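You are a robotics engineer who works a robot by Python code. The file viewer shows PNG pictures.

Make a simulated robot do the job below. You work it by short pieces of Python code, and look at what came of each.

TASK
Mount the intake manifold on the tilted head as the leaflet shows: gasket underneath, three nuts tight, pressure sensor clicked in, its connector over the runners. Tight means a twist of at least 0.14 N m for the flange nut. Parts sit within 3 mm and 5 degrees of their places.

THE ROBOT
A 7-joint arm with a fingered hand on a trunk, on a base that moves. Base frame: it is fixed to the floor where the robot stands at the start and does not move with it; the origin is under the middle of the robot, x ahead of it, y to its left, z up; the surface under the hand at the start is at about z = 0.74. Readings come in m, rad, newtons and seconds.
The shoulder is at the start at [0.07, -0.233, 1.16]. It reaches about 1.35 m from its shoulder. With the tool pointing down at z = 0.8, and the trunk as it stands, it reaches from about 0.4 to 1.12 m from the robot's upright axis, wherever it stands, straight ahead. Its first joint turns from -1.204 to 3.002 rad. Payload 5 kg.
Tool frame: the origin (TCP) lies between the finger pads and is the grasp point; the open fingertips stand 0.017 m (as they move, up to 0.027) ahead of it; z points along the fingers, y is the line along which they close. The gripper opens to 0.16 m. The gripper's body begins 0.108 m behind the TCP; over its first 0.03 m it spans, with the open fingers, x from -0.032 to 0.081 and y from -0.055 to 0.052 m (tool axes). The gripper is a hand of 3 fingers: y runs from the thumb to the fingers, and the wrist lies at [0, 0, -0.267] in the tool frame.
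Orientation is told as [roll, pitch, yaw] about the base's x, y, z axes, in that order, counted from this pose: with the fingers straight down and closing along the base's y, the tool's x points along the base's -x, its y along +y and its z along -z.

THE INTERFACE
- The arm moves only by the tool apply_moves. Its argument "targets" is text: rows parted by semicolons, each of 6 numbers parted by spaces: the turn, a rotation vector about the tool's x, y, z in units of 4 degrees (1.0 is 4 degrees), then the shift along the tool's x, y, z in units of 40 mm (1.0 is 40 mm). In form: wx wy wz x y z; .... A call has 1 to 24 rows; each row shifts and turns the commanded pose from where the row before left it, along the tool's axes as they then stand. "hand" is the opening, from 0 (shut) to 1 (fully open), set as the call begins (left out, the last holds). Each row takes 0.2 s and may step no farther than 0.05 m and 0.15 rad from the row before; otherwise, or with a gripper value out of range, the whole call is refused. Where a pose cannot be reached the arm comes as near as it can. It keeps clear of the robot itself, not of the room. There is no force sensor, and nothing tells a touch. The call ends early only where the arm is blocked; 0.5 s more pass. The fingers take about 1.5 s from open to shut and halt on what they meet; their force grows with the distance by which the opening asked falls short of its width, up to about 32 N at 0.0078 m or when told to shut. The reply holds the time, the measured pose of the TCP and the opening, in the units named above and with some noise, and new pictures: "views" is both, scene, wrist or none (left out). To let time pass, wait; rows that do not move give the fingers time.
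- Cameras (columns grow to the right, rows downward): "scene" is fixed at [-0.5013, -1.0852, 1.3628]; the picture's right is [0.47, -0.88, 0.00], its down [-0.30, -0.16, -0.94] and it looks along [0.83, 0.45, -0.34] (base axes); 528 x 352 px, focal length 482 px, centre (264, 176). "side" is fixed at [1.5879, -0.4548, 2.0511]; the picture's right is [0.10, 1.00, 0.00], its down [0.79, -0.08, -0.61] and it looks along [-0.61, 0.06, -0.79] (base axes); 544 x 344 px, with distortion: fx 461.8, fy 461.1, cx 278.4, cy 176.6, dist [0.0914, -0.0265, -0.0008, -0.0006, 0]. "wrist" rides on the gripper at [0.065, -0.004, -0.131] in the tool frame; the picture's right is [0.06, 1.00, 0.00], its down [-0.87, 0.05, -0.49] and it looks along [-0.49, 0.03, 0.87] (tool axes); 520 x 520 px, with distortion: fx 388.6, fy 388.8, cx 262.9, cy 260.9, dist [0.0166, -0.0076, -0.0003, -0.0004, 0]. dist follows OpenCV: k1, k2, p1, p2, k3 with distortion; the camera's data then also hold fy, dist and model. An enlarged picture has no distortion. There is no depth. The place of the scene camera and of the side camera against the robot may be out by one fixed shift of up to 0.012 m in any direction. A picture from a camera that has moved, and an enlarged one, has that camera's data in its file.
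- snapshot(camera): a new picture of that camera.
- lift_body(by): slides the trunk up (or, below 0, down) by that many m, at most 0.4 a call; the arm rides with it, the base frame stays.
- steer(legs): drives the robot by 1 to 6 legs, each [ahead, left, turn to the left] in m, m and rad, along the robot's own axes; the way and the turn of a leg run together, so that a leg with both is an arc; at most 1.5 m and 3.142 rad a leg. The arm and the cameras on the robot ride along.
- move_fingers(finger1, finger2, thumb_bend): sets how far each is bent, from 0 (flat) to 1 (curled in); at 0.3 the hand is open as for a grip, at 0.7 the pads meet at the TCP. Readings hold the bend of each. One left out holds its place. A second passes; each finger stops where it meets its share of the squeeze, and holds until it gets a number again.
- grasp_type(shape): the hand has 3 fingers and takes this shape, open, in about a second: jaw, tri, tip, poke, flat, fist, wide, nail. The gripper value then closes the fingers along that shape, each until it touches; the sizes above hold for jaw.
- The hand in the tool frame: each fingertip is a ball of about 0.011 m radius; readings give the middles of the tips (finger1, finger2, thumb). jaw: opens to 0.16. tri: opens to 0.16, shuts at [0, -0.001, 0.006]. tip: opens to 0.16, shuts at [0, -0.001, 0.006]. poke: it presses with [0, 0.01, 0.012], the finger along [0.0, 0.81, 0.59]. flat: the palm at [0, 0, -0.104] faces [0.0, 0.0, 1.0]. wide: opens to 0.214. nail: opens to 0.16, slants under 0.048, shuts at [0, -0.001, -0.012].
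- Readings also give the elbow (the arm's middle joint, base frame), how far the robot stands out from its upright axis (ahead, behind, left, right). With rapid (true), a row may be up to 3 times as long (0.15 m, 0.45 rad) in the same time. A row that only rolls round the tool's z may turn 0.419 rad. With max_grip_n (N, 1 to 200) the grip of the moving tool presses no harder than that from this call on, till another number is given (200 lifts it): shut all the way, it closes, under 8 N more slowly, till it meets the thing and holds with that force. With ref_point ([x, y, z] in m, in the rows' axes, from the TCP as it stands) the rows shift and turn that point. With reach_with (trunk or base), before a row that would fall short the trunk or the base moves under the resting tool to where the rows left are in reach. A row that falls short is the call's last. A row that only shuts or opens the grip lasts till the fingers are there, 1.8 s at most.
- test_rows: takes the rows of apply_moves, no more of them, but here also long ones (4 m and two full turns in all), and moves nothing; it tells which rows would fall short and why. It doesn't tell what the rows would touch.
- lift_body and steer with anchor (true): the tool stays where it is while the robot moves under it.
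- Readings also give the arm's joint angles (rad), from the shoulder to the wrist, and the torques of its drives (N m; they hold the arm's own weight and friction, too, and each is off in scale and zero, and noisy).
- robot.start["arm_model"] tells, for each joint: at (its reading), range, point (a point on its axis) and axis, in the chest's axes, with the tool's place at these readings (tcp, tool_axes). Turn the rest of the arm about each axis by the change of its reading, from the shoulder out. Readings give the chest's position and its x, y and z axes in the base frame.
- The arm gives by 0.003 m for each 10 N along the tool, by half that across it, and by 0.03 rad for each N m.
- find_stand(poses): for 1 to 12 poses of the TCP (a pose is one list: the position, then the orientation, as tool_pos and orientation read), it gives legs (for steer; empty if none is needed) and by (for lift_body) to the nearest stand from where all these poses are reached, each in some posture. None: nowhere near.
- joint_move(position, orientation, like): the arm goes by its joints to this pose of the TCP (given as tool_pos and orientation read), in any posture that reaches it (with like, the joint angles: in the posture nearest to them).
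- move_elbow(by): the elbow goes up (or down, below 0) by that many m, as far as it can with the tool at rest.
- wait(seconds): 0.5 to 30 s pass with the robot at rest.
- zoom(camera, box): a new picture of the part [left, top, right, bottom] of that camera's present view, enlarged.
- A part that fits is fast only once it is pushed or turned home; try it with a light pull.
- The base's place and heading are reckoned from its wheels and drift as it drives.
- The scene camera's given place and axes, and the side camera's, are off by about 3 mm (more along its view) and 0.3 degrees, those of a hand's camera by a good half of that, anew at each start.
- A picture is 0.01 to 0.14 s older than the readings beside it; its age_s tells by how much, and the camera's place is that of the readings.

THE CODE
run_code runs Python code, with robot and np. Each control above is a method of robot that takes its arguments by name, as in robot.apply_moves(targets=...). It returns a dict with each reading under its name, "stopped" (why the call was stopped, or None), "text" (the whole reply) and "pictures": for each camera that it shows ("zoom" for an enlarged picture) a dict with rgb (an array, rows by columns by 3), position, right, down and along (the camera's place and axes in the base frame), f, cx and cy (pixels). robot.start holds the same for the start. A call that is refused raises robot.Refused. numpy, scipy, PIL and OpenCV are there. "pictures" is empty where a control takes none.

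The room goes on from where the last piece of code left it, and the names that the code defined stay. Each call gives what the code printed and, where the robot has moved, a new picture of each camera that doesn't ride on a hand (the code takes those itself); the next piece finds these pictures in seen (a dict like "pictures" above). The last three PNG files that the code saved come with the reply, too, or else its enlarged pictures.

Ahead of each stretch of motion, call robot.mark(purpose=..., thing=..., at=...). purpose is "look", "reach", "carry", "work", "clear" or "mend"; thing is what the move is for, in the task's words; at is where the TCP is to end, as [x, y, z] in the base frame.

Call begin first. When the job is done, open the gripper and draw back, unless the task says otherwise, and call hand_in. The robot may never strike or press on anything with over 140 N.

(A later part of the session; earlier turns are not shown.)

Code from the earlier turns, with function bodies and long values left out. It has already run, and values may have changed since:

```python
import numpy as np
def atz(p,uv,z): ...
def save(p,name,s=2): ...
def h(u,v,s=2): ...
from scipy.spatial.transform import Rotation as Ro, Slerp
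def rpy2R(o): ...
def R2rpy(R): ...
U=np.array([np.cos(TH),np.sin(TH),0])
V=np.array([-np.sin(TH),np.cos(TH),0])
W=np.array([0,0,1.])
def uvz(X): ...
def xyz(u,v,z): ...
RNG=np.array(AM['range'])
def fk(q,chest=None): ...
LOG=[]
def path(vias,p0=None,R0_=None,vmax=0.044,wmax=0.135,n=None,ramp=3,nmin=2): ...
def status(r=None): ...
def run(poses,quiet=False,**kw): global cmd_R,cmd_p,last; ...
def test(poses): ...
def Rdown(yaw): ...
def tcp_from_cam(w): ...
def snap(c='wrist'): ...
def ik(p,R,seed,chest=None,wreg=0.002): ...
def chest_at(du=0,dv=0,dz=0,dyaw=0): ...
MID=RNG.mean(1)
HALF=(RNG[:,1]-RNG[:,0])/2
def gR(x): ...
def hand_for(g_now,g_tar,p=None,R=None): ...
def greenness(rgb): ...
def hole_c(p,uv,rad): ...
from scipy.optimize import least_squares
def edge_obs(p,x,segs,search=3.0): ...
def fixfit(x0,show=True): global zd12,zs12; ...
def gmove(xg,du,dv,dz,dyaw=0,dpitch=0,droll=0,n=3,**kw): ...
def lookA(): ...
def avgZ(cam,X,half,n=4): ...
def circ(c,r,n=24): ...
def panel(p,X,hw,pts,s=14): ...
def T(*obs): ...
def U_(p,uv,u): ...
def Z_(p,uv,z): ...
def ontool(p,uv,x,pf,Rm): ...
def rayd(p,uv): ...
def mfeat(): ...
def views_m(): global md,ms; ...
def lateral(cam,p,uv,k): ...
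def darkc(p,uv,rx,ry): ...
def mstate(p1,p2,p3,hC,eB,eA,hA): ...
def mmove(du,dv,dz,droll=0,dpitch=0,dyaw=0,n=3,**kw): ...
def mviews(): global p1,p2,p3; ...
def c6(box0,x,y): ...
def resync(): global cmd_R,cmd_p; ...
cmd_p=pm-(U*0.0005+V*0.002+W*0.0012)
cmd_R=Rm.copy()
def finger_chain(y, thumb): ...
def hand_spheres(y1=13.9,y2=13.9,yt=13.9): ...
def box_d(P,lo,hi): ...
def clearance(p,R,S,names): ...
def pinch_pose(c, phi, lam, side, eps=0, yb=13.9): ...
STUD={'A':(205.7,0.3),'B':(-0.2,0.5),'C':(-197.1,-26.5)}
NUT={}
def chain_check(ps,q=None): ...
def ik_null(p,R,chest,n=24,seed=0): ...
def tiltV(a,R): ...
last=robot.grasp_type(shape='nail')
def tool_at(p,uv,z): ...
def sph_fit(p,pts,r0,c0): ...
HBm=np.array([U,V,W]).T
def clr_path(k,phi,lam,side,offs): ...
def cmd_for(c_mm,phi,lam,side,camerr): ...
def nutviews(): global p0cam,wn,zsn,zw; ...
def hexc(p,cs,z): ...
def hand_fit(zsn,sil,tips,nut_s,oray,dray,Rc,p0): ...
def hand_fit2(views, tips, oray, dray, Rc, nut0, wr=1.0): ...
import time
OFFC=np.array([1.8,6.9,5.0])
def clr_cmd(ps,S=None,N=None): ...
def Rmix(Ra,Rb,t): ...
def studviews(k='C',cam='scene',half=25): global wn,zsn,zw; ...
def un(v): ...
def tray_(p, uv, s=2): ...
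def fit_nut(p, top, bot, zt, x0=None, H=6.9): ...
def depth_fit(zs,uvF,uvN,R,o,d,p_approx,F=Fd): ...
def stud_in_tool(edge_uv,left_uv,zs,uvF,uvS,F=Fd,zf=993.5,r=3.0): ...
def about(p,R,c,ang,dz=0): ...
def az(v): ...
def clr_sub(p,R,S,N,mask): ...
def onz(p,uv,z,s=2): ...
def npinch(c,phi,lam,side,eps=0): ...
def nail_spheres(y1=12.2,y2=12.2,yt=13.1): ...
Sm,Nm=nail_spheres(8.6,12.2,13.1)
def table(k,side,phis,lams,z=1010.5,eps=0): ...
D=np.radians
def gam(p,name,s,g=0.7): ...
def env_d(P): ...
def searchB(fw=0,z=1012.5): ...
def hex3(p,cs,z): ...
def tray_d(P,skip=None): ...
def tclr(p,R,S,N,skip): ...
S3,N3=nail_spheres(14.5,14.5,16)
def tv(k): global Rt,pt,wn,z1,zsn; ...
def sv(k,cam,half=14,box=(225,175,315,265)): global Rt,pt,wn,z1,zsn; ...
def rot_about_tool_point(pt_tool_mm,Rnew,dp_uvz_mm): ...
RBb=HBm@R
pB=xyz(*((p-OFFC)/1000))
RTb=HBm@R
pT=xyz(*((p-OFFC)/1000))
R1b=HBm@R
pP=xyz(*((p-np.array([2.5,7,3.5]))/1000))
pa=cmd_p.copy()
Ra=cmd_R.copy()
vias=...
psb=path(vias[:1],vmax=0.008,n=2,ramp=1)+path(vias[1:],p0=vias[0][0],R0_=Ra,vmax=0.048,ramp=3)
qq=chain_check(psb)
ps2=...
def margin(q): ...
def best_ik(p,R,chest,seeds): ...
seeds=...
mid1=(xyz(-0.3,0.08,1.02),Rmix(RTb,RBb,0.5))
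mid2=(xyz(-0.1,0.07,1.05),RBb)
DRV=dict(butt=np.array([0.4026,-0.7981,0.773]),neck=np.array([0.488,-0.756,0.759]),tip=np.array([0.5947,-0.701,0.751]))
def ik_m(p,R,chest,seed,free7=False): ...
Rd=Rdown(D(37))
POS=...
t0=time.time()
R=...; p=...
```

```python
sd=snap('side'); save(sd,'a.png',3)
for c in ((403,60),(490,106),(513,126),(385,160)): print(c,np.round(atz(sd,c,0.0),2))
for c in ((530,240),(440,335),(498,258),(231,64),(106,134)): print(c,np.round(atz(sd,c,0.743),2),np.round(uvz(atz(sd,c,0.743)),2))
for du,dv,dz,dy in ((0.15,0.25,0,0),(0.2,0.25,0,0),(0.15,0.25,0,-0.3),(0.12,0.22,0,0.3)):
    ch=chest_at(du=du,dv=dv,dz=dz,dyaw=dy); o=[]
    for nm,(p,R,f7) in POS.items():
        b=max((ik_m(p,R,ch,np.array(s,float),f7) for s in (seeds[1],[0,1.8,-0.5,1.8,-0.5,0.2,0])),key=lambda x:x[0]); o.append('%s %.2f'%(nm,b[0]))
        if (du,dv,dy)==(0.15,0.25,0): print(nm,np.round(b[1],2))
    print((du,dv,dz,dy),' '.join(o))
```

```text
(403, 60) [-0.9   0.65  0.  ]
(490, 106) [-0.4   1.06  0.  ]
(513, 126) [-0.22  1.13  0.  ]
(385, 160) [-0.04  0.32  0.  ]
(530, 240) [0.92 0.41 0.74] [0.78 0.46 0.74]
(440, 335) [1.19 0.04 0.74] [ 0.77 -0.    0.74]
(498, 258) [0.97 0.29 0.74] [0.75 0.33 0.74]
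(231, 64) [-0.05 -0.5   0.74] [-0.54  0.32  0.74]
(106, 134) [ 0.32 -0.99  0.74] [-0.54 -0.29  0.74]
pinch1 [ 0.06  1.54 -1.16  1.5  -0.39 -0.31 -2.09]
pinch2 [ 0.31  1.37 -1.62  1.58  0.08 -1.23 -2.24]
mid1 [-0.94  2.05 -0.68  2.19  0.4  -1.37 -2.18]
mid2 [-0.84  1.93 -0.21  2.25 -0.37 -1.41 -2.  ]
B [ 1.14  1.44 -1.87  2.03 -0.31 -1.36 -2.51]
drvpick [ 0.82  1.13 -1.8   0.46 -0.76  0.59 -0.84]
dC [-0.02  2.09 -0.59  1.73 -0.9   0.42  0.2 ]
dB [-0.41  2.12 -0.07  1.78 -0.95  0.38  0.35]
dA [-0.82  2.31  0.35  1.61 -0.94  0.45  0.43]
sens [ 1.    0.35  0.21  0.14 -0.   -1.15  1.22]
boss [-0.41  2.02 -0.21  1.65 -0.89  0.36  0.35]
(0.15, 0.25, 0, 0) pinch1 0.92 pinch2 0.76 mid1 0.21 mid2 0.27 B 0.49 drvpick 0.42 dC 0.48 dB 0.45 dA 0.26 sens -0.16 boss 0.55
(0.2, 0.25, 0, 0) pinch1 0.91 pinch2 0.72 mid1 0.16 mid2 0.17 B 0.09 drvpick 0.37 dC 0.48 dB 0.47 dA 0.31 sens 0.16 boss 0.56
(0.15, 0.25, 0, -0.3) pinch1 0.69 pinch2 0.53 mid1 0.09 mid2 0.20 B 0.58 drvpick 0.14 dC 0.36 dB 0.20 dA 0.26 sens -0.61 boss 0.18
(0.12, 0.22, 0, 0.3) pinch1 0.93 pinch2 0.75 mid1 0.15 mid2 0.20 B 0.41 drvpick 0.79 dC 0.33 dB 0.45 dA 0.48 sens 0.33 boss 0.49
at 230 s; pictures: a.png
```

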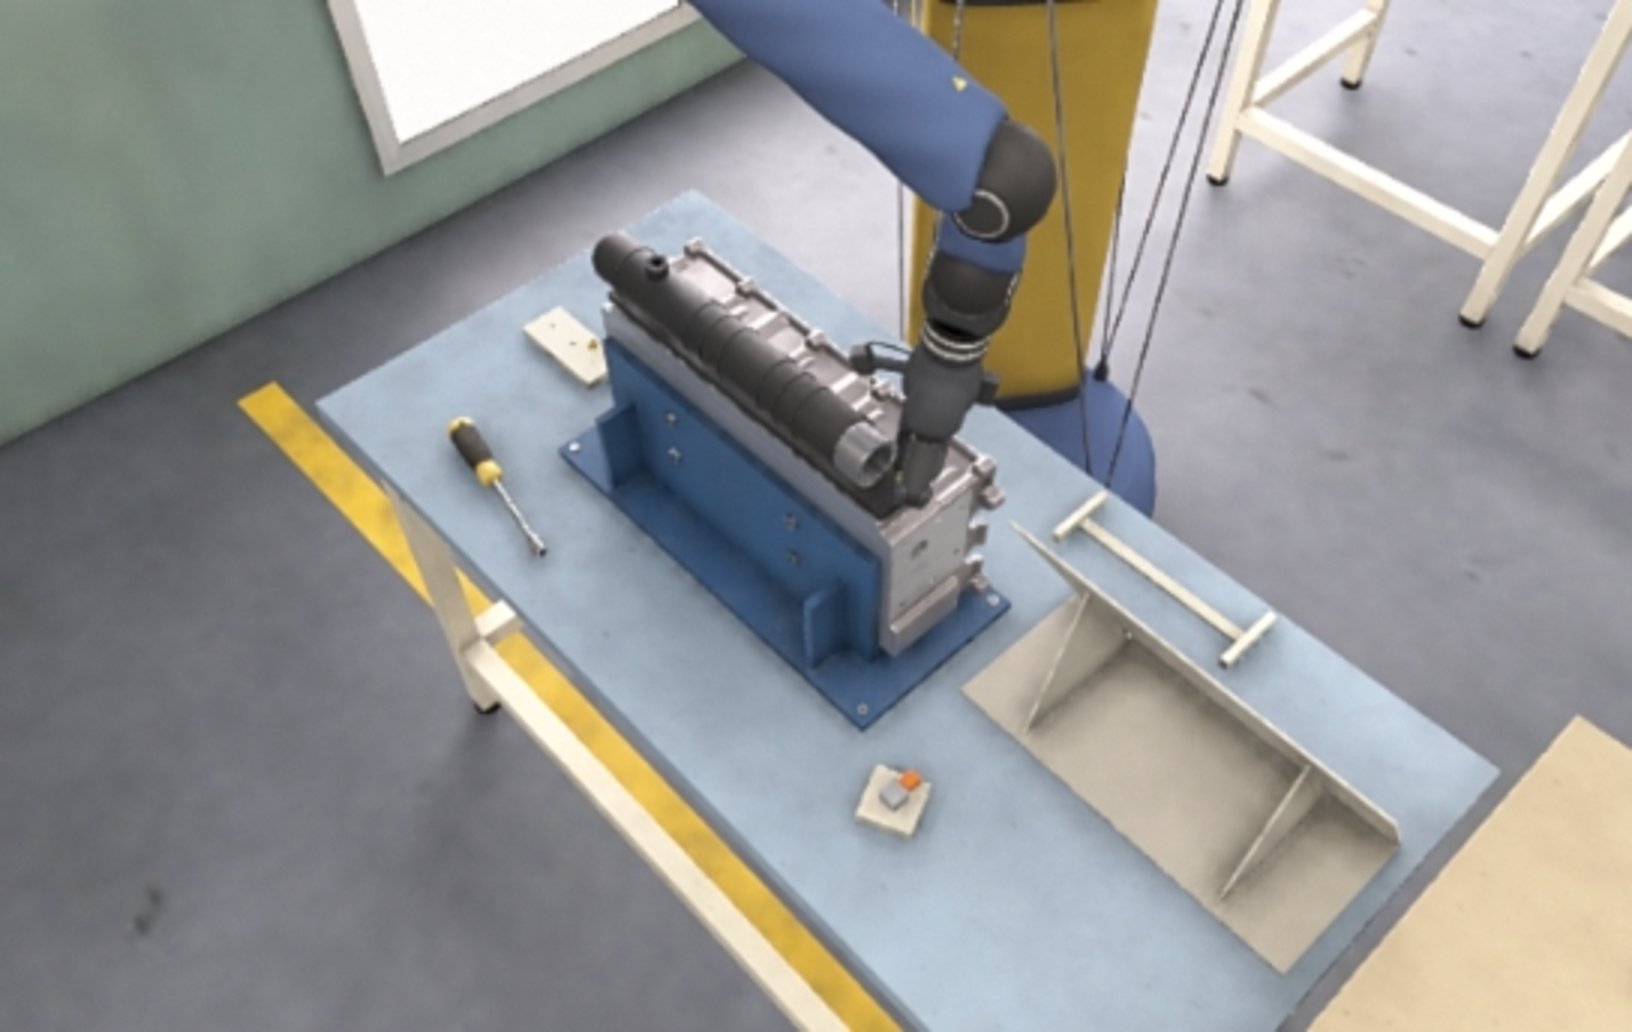

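```python
pa=cmd_p.copy(); Ra=cmd_R.copy()
pe=xyz(0.15,0.075,1.04); Re=Rmix(Ra,R1b,0.1)
ps=[(pa,Ra)]*3+path([(pa+W*0.011,Ra),(pa+W*0.024+V*0.03,Ra),(pe,Re)],vmax=0.02,ramp=3)
print([(round(float(c[0])),c[1][:3]) for c in clr_cmd(ps,S3,N3)])
robot.mark(purpose='clear',thing='flange nut',at=[float(x) for x in pe])
run(ps,hand=0.008/0.16)
zA=avgZ('side',xyz(0.2057,0,1.005),12,3); gam(zA,'a.png',3)
zpre=avgZ('scene',cmd_p+W*0.02,22,2); gam(zpre,'b.png',3); lpre=last; wpre=snap('wrist'); gam(wpre,'c.png',2)
```

```text
[(6, 'fla'), (6, 'fla'), (6, 'fla'), (8, 'run'), (10, 'run'), (17, 'ple'), (25, 'ple'), (31, 'ple'), (36, 'ple'), (43, 'ple'), (46, 'run'), (46, 'run'), (47, 'run')]
t 233.5 stopped None uvz [0.1506 0.0781 1.0387] rpy [-2.75  9.51 77.06] w 0.0079 | err mm [ 0.59  3.06 -1.3 ] deg [ 0.01 -0.04 -0.17]
   q [1.737, 0.7, -2.128, 2.039, -1.278, -0.143, -0.049] elbow [0.5165, -0.5718, 1.5891] trunk [-0.923, 0.017]
   tips [[0.0148, 0.014, -0.0113], [-0.0148, 0.0146, -0.0117], [-0.0005, -0.0156, -0.013]] tau [43.69, -2.48, 16.15, 1.6, -0.46, -0.09, 0.06]
at 234 s; pictures: scene, side, a.png, b.png, c.png
```

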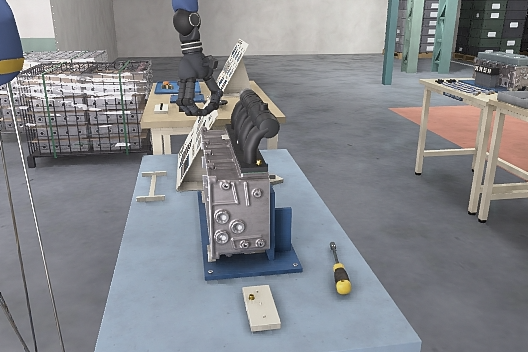

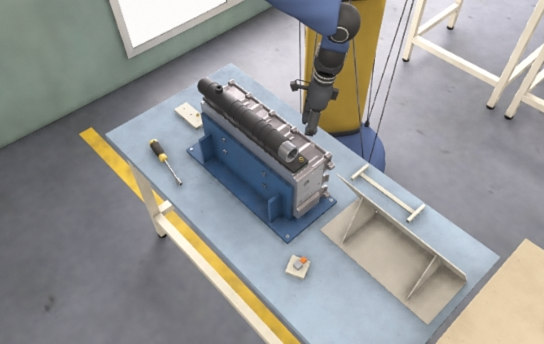

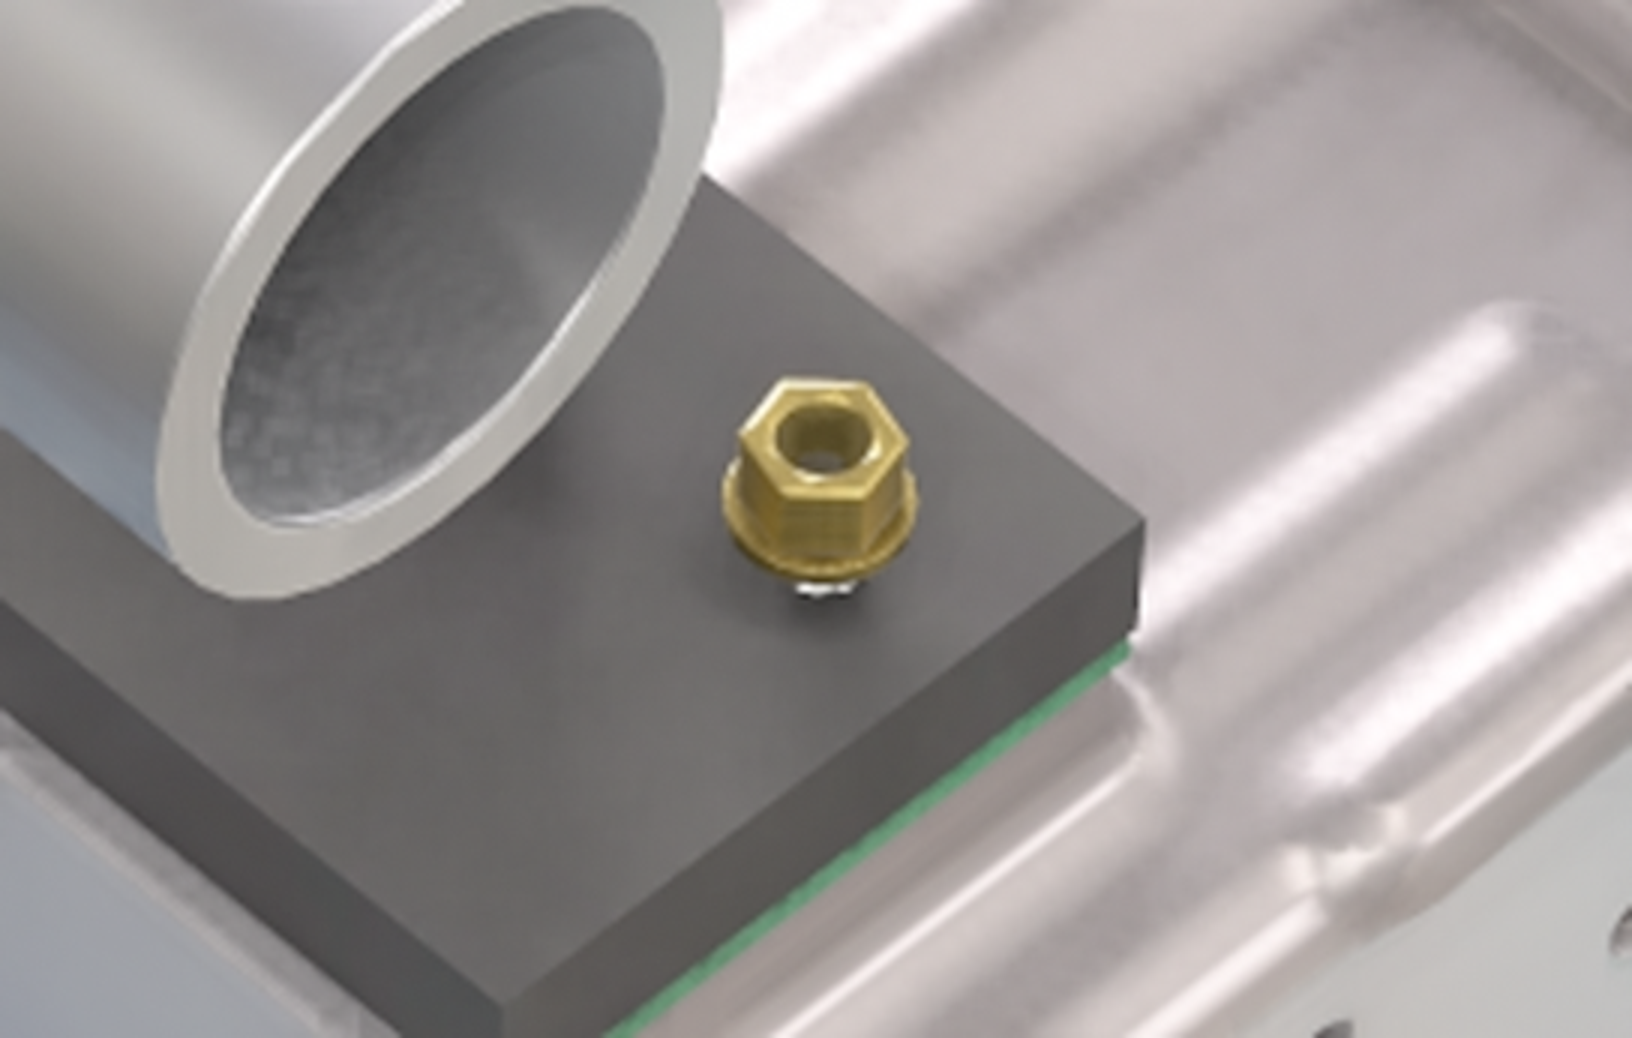

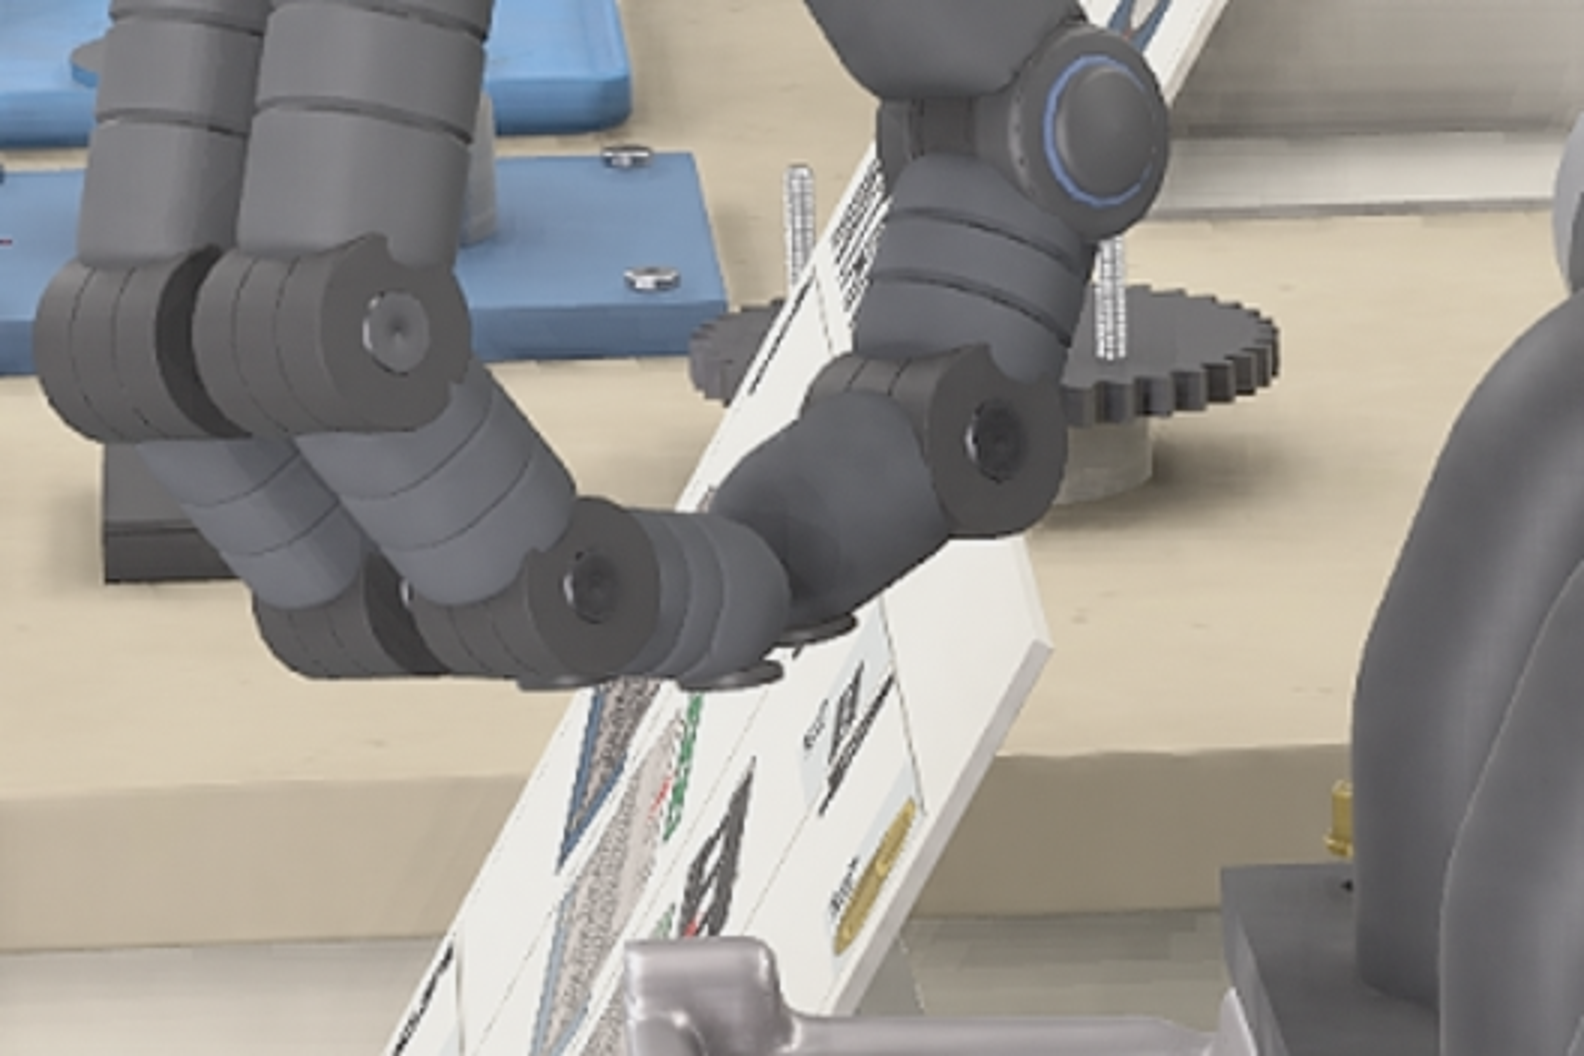

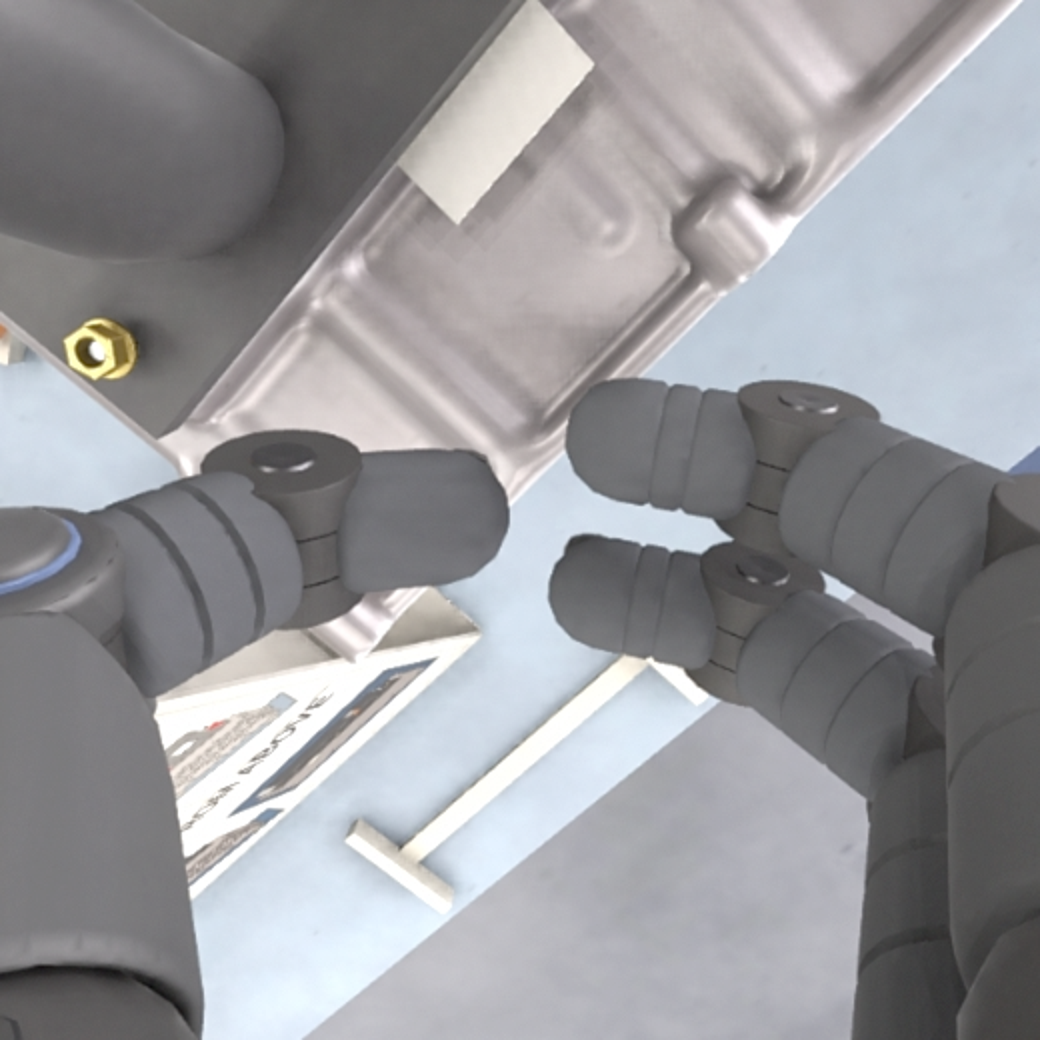

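```python
dd=0.13*U+0.23*V; print(dd)
robot.mark(purpose='reach',thing='flange nut',at=[float(x) for x in cmd_p])
last=robot.steer(legs=[[float(dd[0]),float(dd[1]),0.0]],anchor=True); LOG.append({k:v for k,v in last.items() if k!='pictures'})
print(last['text']); status()
zpost=avgZ('scene',cmd_p+W*0.02,22,2); gam(zpost,'b.png',3); wpost=snap('wrist'); gam(wpost,'c.png',2)
```

```text
[-0.0355  0.2618  0.    ]
clock: 239.2
tool_pos: [0.6387, -0.2811, 1.0381]
orientation: [-0.05, 0.169, 1.34]
width: 0.0079
shape: nail
bend: [0.73, 0.73, 0.59]
fingertips: [[0.0148, 0.014, -0.0113], [-0.0148, 0.0146, -0.0117], [-0.0005, -0.0156, -0.013]]
joint angles: [1.827, 1.051, -2.231, 1.836, -1.23, -0.133, -0.599]
joint torques: [37.96, -8.82, 16.04, 0.59, -0.11, -0.4, 0.07]
elbow: [0.3283, -0.4475, 1.5847]
trunk travel left (down, up): [-0.921, 0.019]
robot x, y, heading: [-0.0401, 0.259, -0.006]
stands out: [0.764, 0.28, 0.28, 0.812]
chest position: [-0.0305, 0.2539, 1.5302]
chest axes: [[1.0, -0.0069, -0.0041], [0.0069, 1.0, 0.0051], [0.004, -0.0051, 1.0]]
t 239.2 stopped None uvz [0.1425 0.0773 1.0381] rpy [-2.86  9.68 76.78] w 0.0079 | err mm [-7.52  2.31 -1.9 ] deg [-0.19 -0.11 -0.44]
   q [1.827, 1.051, -2.231, 1.836, -1.23, -0.133, -0.599] elbow [0.3283, -0.4475, 1.5847] trunk [-0.921, 0.019]
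   tips [[0.0148, 0.014, -0.0113], [-0.0148, 0.0146, -0.0117], [-0.0005, -0.0156, -0.013]] tau [37.96, -8.82, 16.04, 0.59, -0.11, -0.4, 0.07]
at 239 s; pictures: scene, side, b.png, c.png
```

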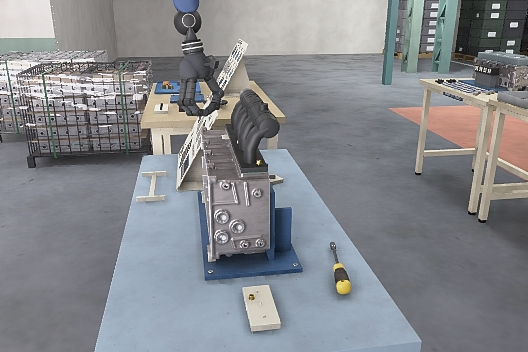

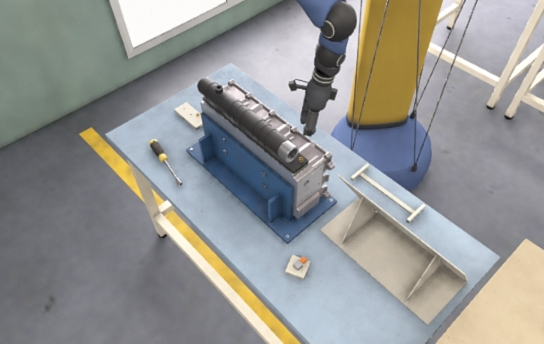

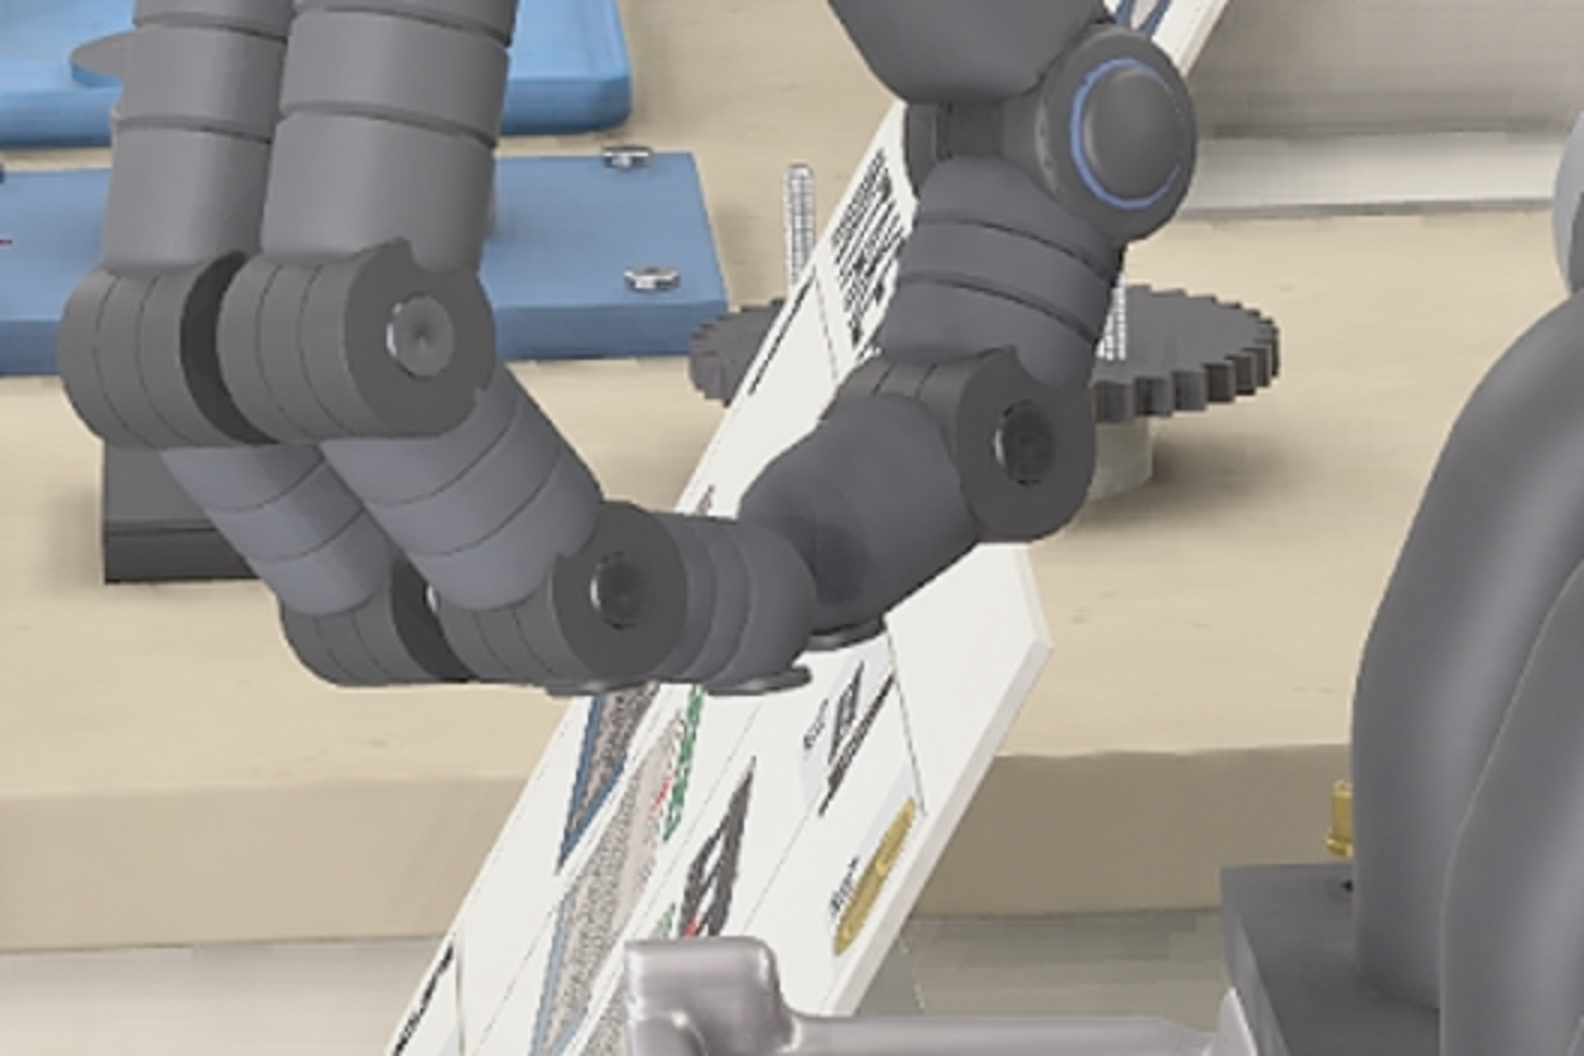

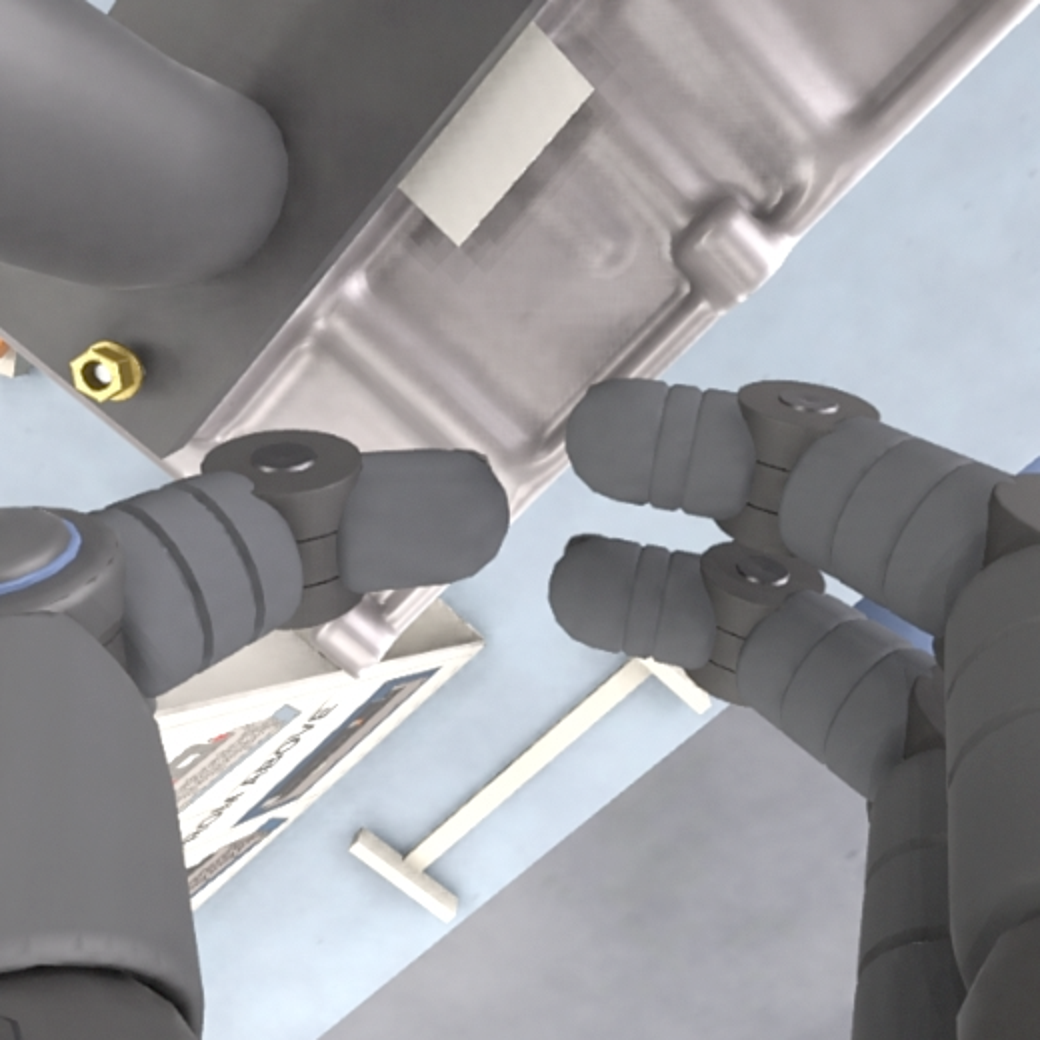

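```python
for a,b,z in (((90,350),(96,373),1.0075),((459,223),(459,246),0.98),((594,66),(594,90),0.98),((447,912),(451,922),0.75),((347,840),(351,849),0.75),((481,632),(484,642),0.745)):
    A_=uvz(atz(wpre,h(*a),z))*1000; B_=uvz(atz(wpost,h(*b),z))*1000; print(np.round(A_,1),np.round(B_-A_,1))
print(uvz(tcp_from_cam(wpre)[0])*1000,uvz(tcp_from_cam(wpost)[0])*1000)
cmd_p=np.array(last['tool_pos'])-HBm@np.array([0.5,3.0,-1.0])/1000; cmd_R=rpy2R(last['orientation'])
p,R=npinch((*NUT[1][:2],761.6),154,20,-1); R1b=HBm@R; pP=xyz(*((p-np.array([2.5,7,3.5]))/1000)); Ra=cmd_R.copy()
vias=[(xyz(-0.17,0.08,1.04),Rmix(Ra,R1b,0.55)),(xyz(-0.32,0.06,0.99),Rmix(Ra,R1b,0.8)),(xyz(-0.366,0.02,0.86),R1b),(pP+W*0.028,R1b)]
psb=path(vias,vmax=0.048,ramp=3)
print(len(psb),[(round(float(c[0])),c[1][:3]) for c in clr_cmd(psb,S3,N3)]); qq=chain_check(psb); print(np.round(qq[::3],2)); test(psb)
```

```text
[ 199.5   -4.8 1007.5] [-1.5 -0.9  0. ]
[126.6  32.9 980. ] [-2.3 -0.3  0. ]
[ 82.3  32.8 980. ] [-3.5 -0.1  0. ]
[487.8 313.7 750. ] [-1.2  0.1  0. ]
[489.8 222.4 750. ] [-1.9 -0.7  0. ]
[308.8 180.1 745. ] [-1.9 -0.2  0. ]
[ 147.4253   77.6644 1036.0053] [ 141.5997   74.6165 1038.5641]
18 [(44, 'run'), (47, 'run'), (50, 'hea'), (50, 'hea'), (50, 'hea'), (50, 'hea'), (50, 'hea'), (50, 'hea'), (46, 'hea'), (39, 'hea'), (35, 'hea'), (40, 'hea'), (41, 'hea'), (51, 'hea'), (59, 'hea'), (64, 'hea'), (65, 'hea'), (66, 'hea')]
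[[ 1.83  1.07 -2.24  1.83 -1.23 -0.13 -0.63  0.  ]
 [ 1.89  1.27 -2.29  1.96 -1.28 -0.24 -0.84  0.  ]
 [ 1.96  1.57 -2.28  2.05 -1.38 -0.39 -1.18  0.  ]
 [ 1.94  1.88 -2.19  2.05 -1.4  -0.52 -1.63  0.  ]
 [ 1.92  1.99 -2.31  1.88 -1.1  -0.58 -2.12  0.  ]
 [ 1.68  1.71 -2.57  1.67 -0.58 -0.43 -2.16  0.  ]]
every row is in reach
fingertips at the last pose, as now bent (base frame): [[0.265, -0.667, 0.805], [0.252, -0.642, 0.796], [0.285, -0.641, 0.799]]
at 239 s; pictures: scene, side
```

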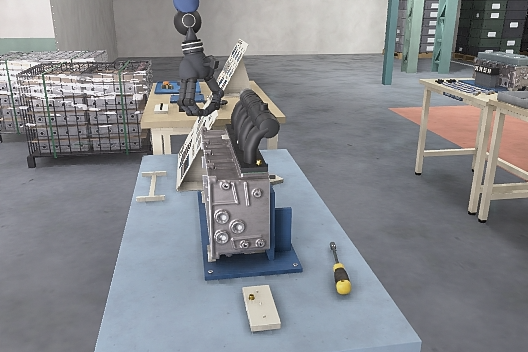

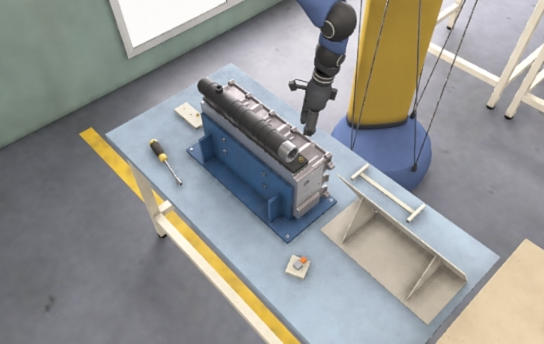

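```python
robot.mark(purpose='reach',thing='flange nut',at=[float(x) for x in pP])
run(psb); tv(1)
```

```text
t 243.6 stopped None uvz [-0.3724  0.0049  0.7871] rpy [  5.84  19.25 118.26] w 0.0079 | err mm [ 1.77  3.72 -0.54] deg [-0.1   0.07  0.05]
   q [1.553, 1.616, -2.567, 1.632, -0.476, -0.4, -2.086] elbow [0.023, -0.5314, 1.4991] trunk [-0.921, 0.019]
   tips [[0.0148, 0.014, -0.0113], [-0.0148, 0.0146, -0.0117], [-0.0005, -0.0156, -0.013]] tau [9.02, 0.68, 10.68, 0.27, 0.65, -0.58, 0.19]
cam tcp [-373.9142    2.8331  787.5958] [  5.8075  19.2982 118.2408]
at 244 s; pictures: scene, side, a.png, b.png
```

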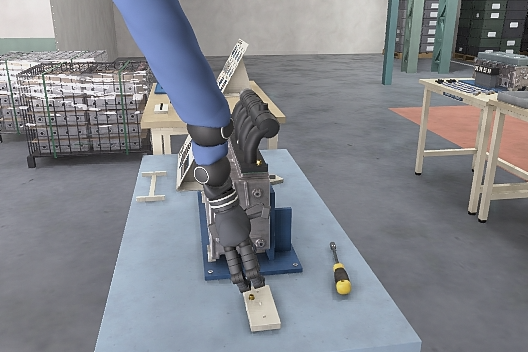

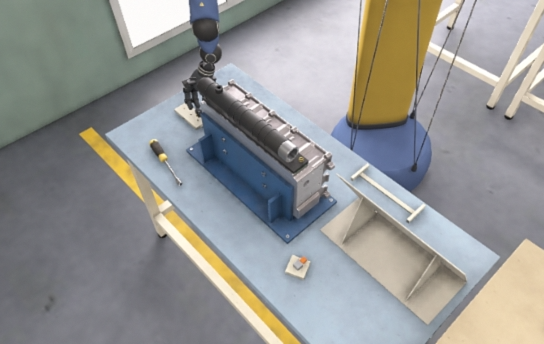

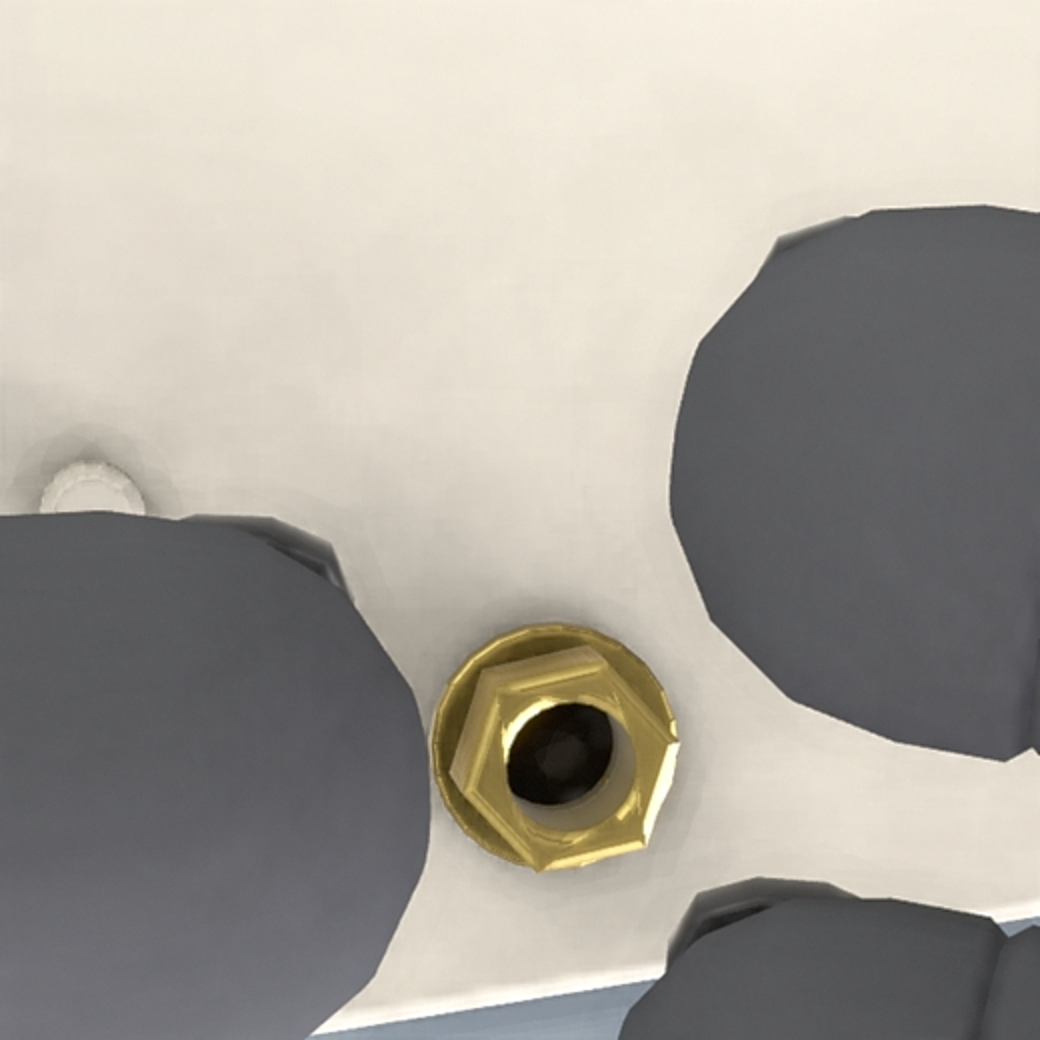

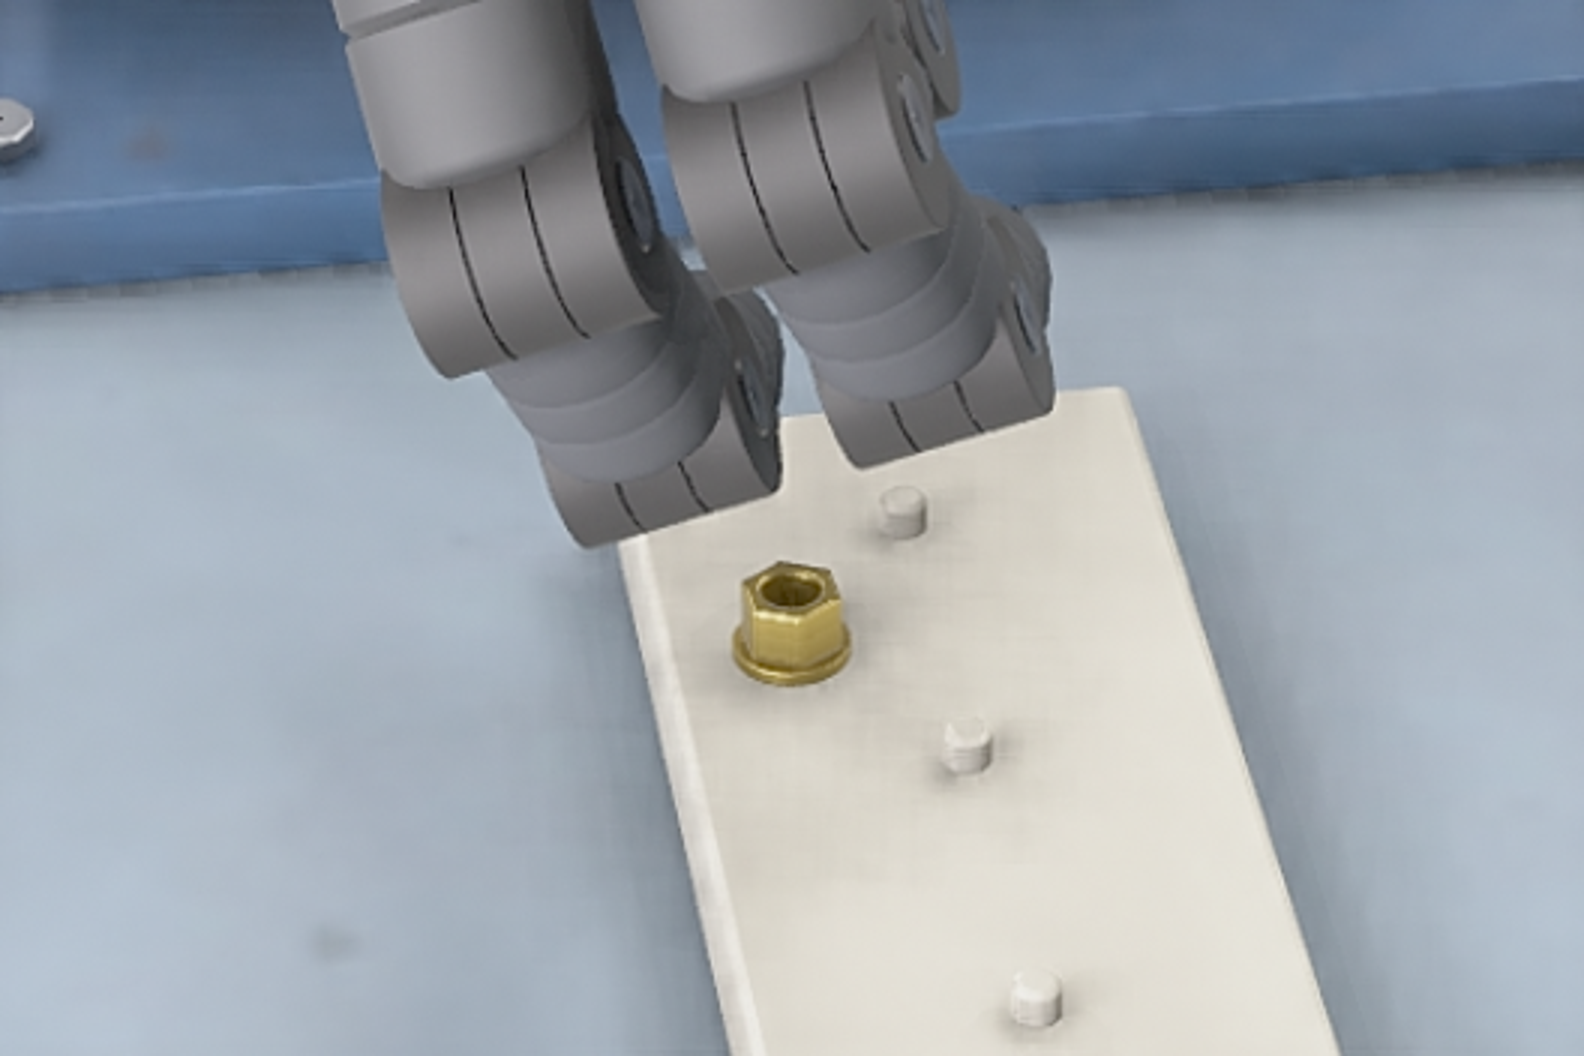

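```python
qn=np.array(last['joint angles']); pf,Rf,_=fk(qn)
def ik_fix(p,R,seed,j,val,chest=None):
    def f(q):
        pp,RR,_=fk(q,chest); return np.r_[(pp-p),0.3*Ro.from_matrix(RR@R.T).as_rotvec(),0.3*(q[j]-val)]
    s=least_squares(f,seed); return s.x,np.linalg.norm(s.fun)
q=qn.copy()
for v3 in np.arange(-2.5,-0.5,0.2):
    q,e=ik_fix(pf,Rf,q,2,v3); print(np.round(q,2),round(e,4),np.round(fk(q)[2][3],3))
```

```text
[ 1.48  1.61 -2.5   1.63 -0.47 -0.4  -2.08] 0.0 [ 0.021 -0.542  1.5  ]
[ 1.27  1.6  -2.3   1.63 -0.46 -0.39 -2.07] 0.0 [ 0.026 -0.542  1.503]
[ 1.06  1.6  -2.1   1.63 -0.45 -0.39 -2.06] 0.0 [ 0.03  -0.542  1.505]
[ 0.85  1.6  -1.9   1.63 -0.45 -0.39 -2.06] 0.0 [ 0.032 -0.542  1.506]
[ 0.64  1.59 -1.7   1.63 -0.44 -0.39 -2.05] 0.0 [ 0.035 -0.542  1.507]
[ 0.44  1.59 -1.5   1.63 -0.44 -0.39 -2.05] 0.0 [ 0.037 -0.542  1.508]
[ 0.23  1.59 -1.3   1.63 -0.44 -0.38 -2.04] 0.0 [ 0.039 -0.542  1.51 ]
[ 0.03  1.6  -1.1   1.63 -0.43 -0.38 -2.04] 0.0 [ 0.041 -0.542  1.511]
[-0.18  1.6  -0.9   1.64 -0.43 -0.38 -2.03] 0.0 [ 0.044 -0.542  1.512]
[-0.39  1.61 -0.7   1.64 -0.42 -0.38 -2.02] 0.0 [ 0.049 -0.542  1.515]
at 244 s; pictures: none, as the robot has not moved
```

```python
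pT=xyz(-0.378,0.014,0.757)
chain=path([(pT,RTb)],p0=cmd_p,R0_=R1b)+path([(xyz(-0.375,0.04,0.85),RTb),(xyz(-0.3,0.08,1.02),Rmix(RTb,RBb,0.5)),(xyz(-0.05,0.06,1.045),RBb),(pB,RBb)],p0=pT,R0_=RTb)
for v3 in (-2.0,-1.6,-1.2,-0.8,-0.4):
    q=qn.copy()
    for vv in np.linspace(-2.5,v3,6): q,e=ik_fix(pf,Rf,q,2,vv)
    qq=chain_check(chain,q); print(v3,'maxerr',qq[:,7].max().round(4),'min margin',min(margin(x[:7]) for x in qq).round(2),np.round(qq[-1,:7],2))
```

```text
-2.0 maxerr 0.0277 min margin 0.0 [-1.15  2.25  0.12  2.05 -0.78 -1.14 -1.43]
-1.6 maxerr 0.0277 min margin 0.0 [-1.15  2.25  0.12  2.05 -0.78 -1.14 -1.43]
-1.2 maxerr 0.0277 min margin 0.0 [-1.15  2.25  0.12  2.05 -0.78 -1.14 -1.43]
-0.8 maxerr 0.0277 min margin 0.0 [-1.15  2.25  0.12  2.05 -0.78 -1.14 -1.43]
-0.4 maxerr 0.0277 min margin 0.0 [-1.15  2.25  0.12  2.05 -0.78 -1.14 -1.43]
at 244 s; pictures: none, as the robot has not moved
```

```python
print(np.round(qq[::2],2))
key=[(pP,R1b),(pT,R1b),(pT,RTb),(xyz(-0.375,0.04,0.85),RTb),(xyz(-0.3,0.08,1.02),Rmix(RTb,RBb,0.5)),(xyz(-0.05,0.06,1.045),RBb),(pB,RBb)]
test(key)
q=qn.copy()
for vv in np.linspace(-2.5,-1.6,6): q,e=ik_fix(pf,Rf,q,2,vv)
for p,R in chain[::2]:
    m,q=ik_m(p,R,None,q); print(np.round(uvz(p),2),round(m,2),np.round(q,2),np.round(fk(q)[2][3],2))
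```

```text
[[-0.71  1.59 -0.38  1.62 -0.42 -0.41 -2.03  0.  ]
 [-0.68  1.49 -0.38  1.67 -0.38 -0.71 -2.12  0.  ]
 [-0.55  1.35 -0.52  1.67 -0.08 -1.07 -2.41  0.  ]
 [-0.33  1.29 -0.86  1.61  0.39 -1.23 -2.74  0.  ]
 [-0.3   1.3  -0.91  1.63  0.46 -1.26 -2.77  0.  ]
 [-0.39  1.41 -0.85  1.78  0.41 -1.33 -2.68  0.  ]
 [-0.48  1.58 -0.87  1.97  0.51 -1.37 -2.68  0.  ]
 [-0.79  1.78 -0.69  2.13  0.74 -1.41 -2.74  0.  ]
 [-1.    2.02 -0.57  2.24  0.79 -1.45 -2.63  0.  ]
 [-0.96  1.94 -0.4   2.26  0.7  -1.49 -2.78  0.  ]
 [-1.07  1.81 -0.06  2.25  0.58 -1.52 -2.95  0.  ]
 [-1.15  1.8   0.21  2.2   0.03 -1.44 -2.58  0.02]
 [-1.15  2.25  0.12  2.06 -0.81 -1.15 -1.4   0.03]]
would fall short: row 6, 7 (row 6: joint 1 at its end (1 is at the shoulder); short by 0.011 m and 0.0 rad; another posture of the arm reaches the last pose; with reach_with the robot looks for a place from which the rows are in reach)
fingertips at the last pose, as now bent (base frame): [[0.568, -0.44, 1.035], [0.553, -0.432, 1.011], [0.581, -0.415, 1.017]]
[-0.37  0.    0.79] 0.89 [ 0.04  1.58 -1.11  1.62 -0.43 -0.41 -2.05] [ 0.04 -0.54  1.5 ]
[-0.38  0.01  0.78] 0.85 [ 0.06  1.53 -1.17  1.67 -0.35 -0.7  -2.05] [ 0.04 -0.54  1.47]
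[-0.38  0.01  0.77] 0.84 [ 0.16  1.44 -1.35  1.67 -0.17 -1.05 -2.14] [ 0.05 -0.53  1.42]
[-0.38  0.01  0.76] 0.75 [ 0.35  1.36 -1.65  1.63  0.03 -1.26 -2.21] [ 0.07 -0.52  1.39]
[-0.38  0.02  0.77] 0.72 [ 0.38  1.37 -1.69  1.64  0.05 -1.29 -2.22] [ 0.08 -0.52  1.39]
[-0.38  0.03  0.83] 0.67 [ 0.31  1.47 -1.59  1.79  0.09 -1.34 -2.29] [ 0.05 -0.53  1.44]
[-0.37  0.05  0.91] 0.31 [-0.14  1.58 -1.2   1.97  0.52 -1.37 -2.7 ] [ 0.03 -0.54  1.5 ]
[-0.34  0.07  0.98] 0.31 [-0.84  1.88 -0.56  2.15 -0.06 -1.42 -1.96] [ 0.16 -0.52  1.61]
[-0.27  0.08  1.03] 0.27 [-0.84  1.96 -0.43  2.24 -0.47 -1.44 -1.64] [ 0.19 -0.51  1.64]
[-0.19  0.08  1.04] 0.25 [-0.59  1.7  -0.33  2.26 -0.71 -1.49 -1.86] [ 0.09 -0.54  1.56]
[-0.1   0.07  1.04] 0.27 [-0.26  1.49 -0.43  2.25 -0.75 -1.52 -2.16] [ 0.04 -0.54  1.46]
[-0.03  0.04  1.04] 0.35 [ 0.16  1.36 -0.71  2.16 -0.87 -1.51 -2.21] [ 0.07 -0.52  1.4 ]
[-0.   -0.    1.02] 0.47 [ 0.94  1.36 -1.56  2.04 -0.84 -1.42 -2.09] [ 0.15 -0.52  1.44]
at 244 s; pictures: scene, side
```

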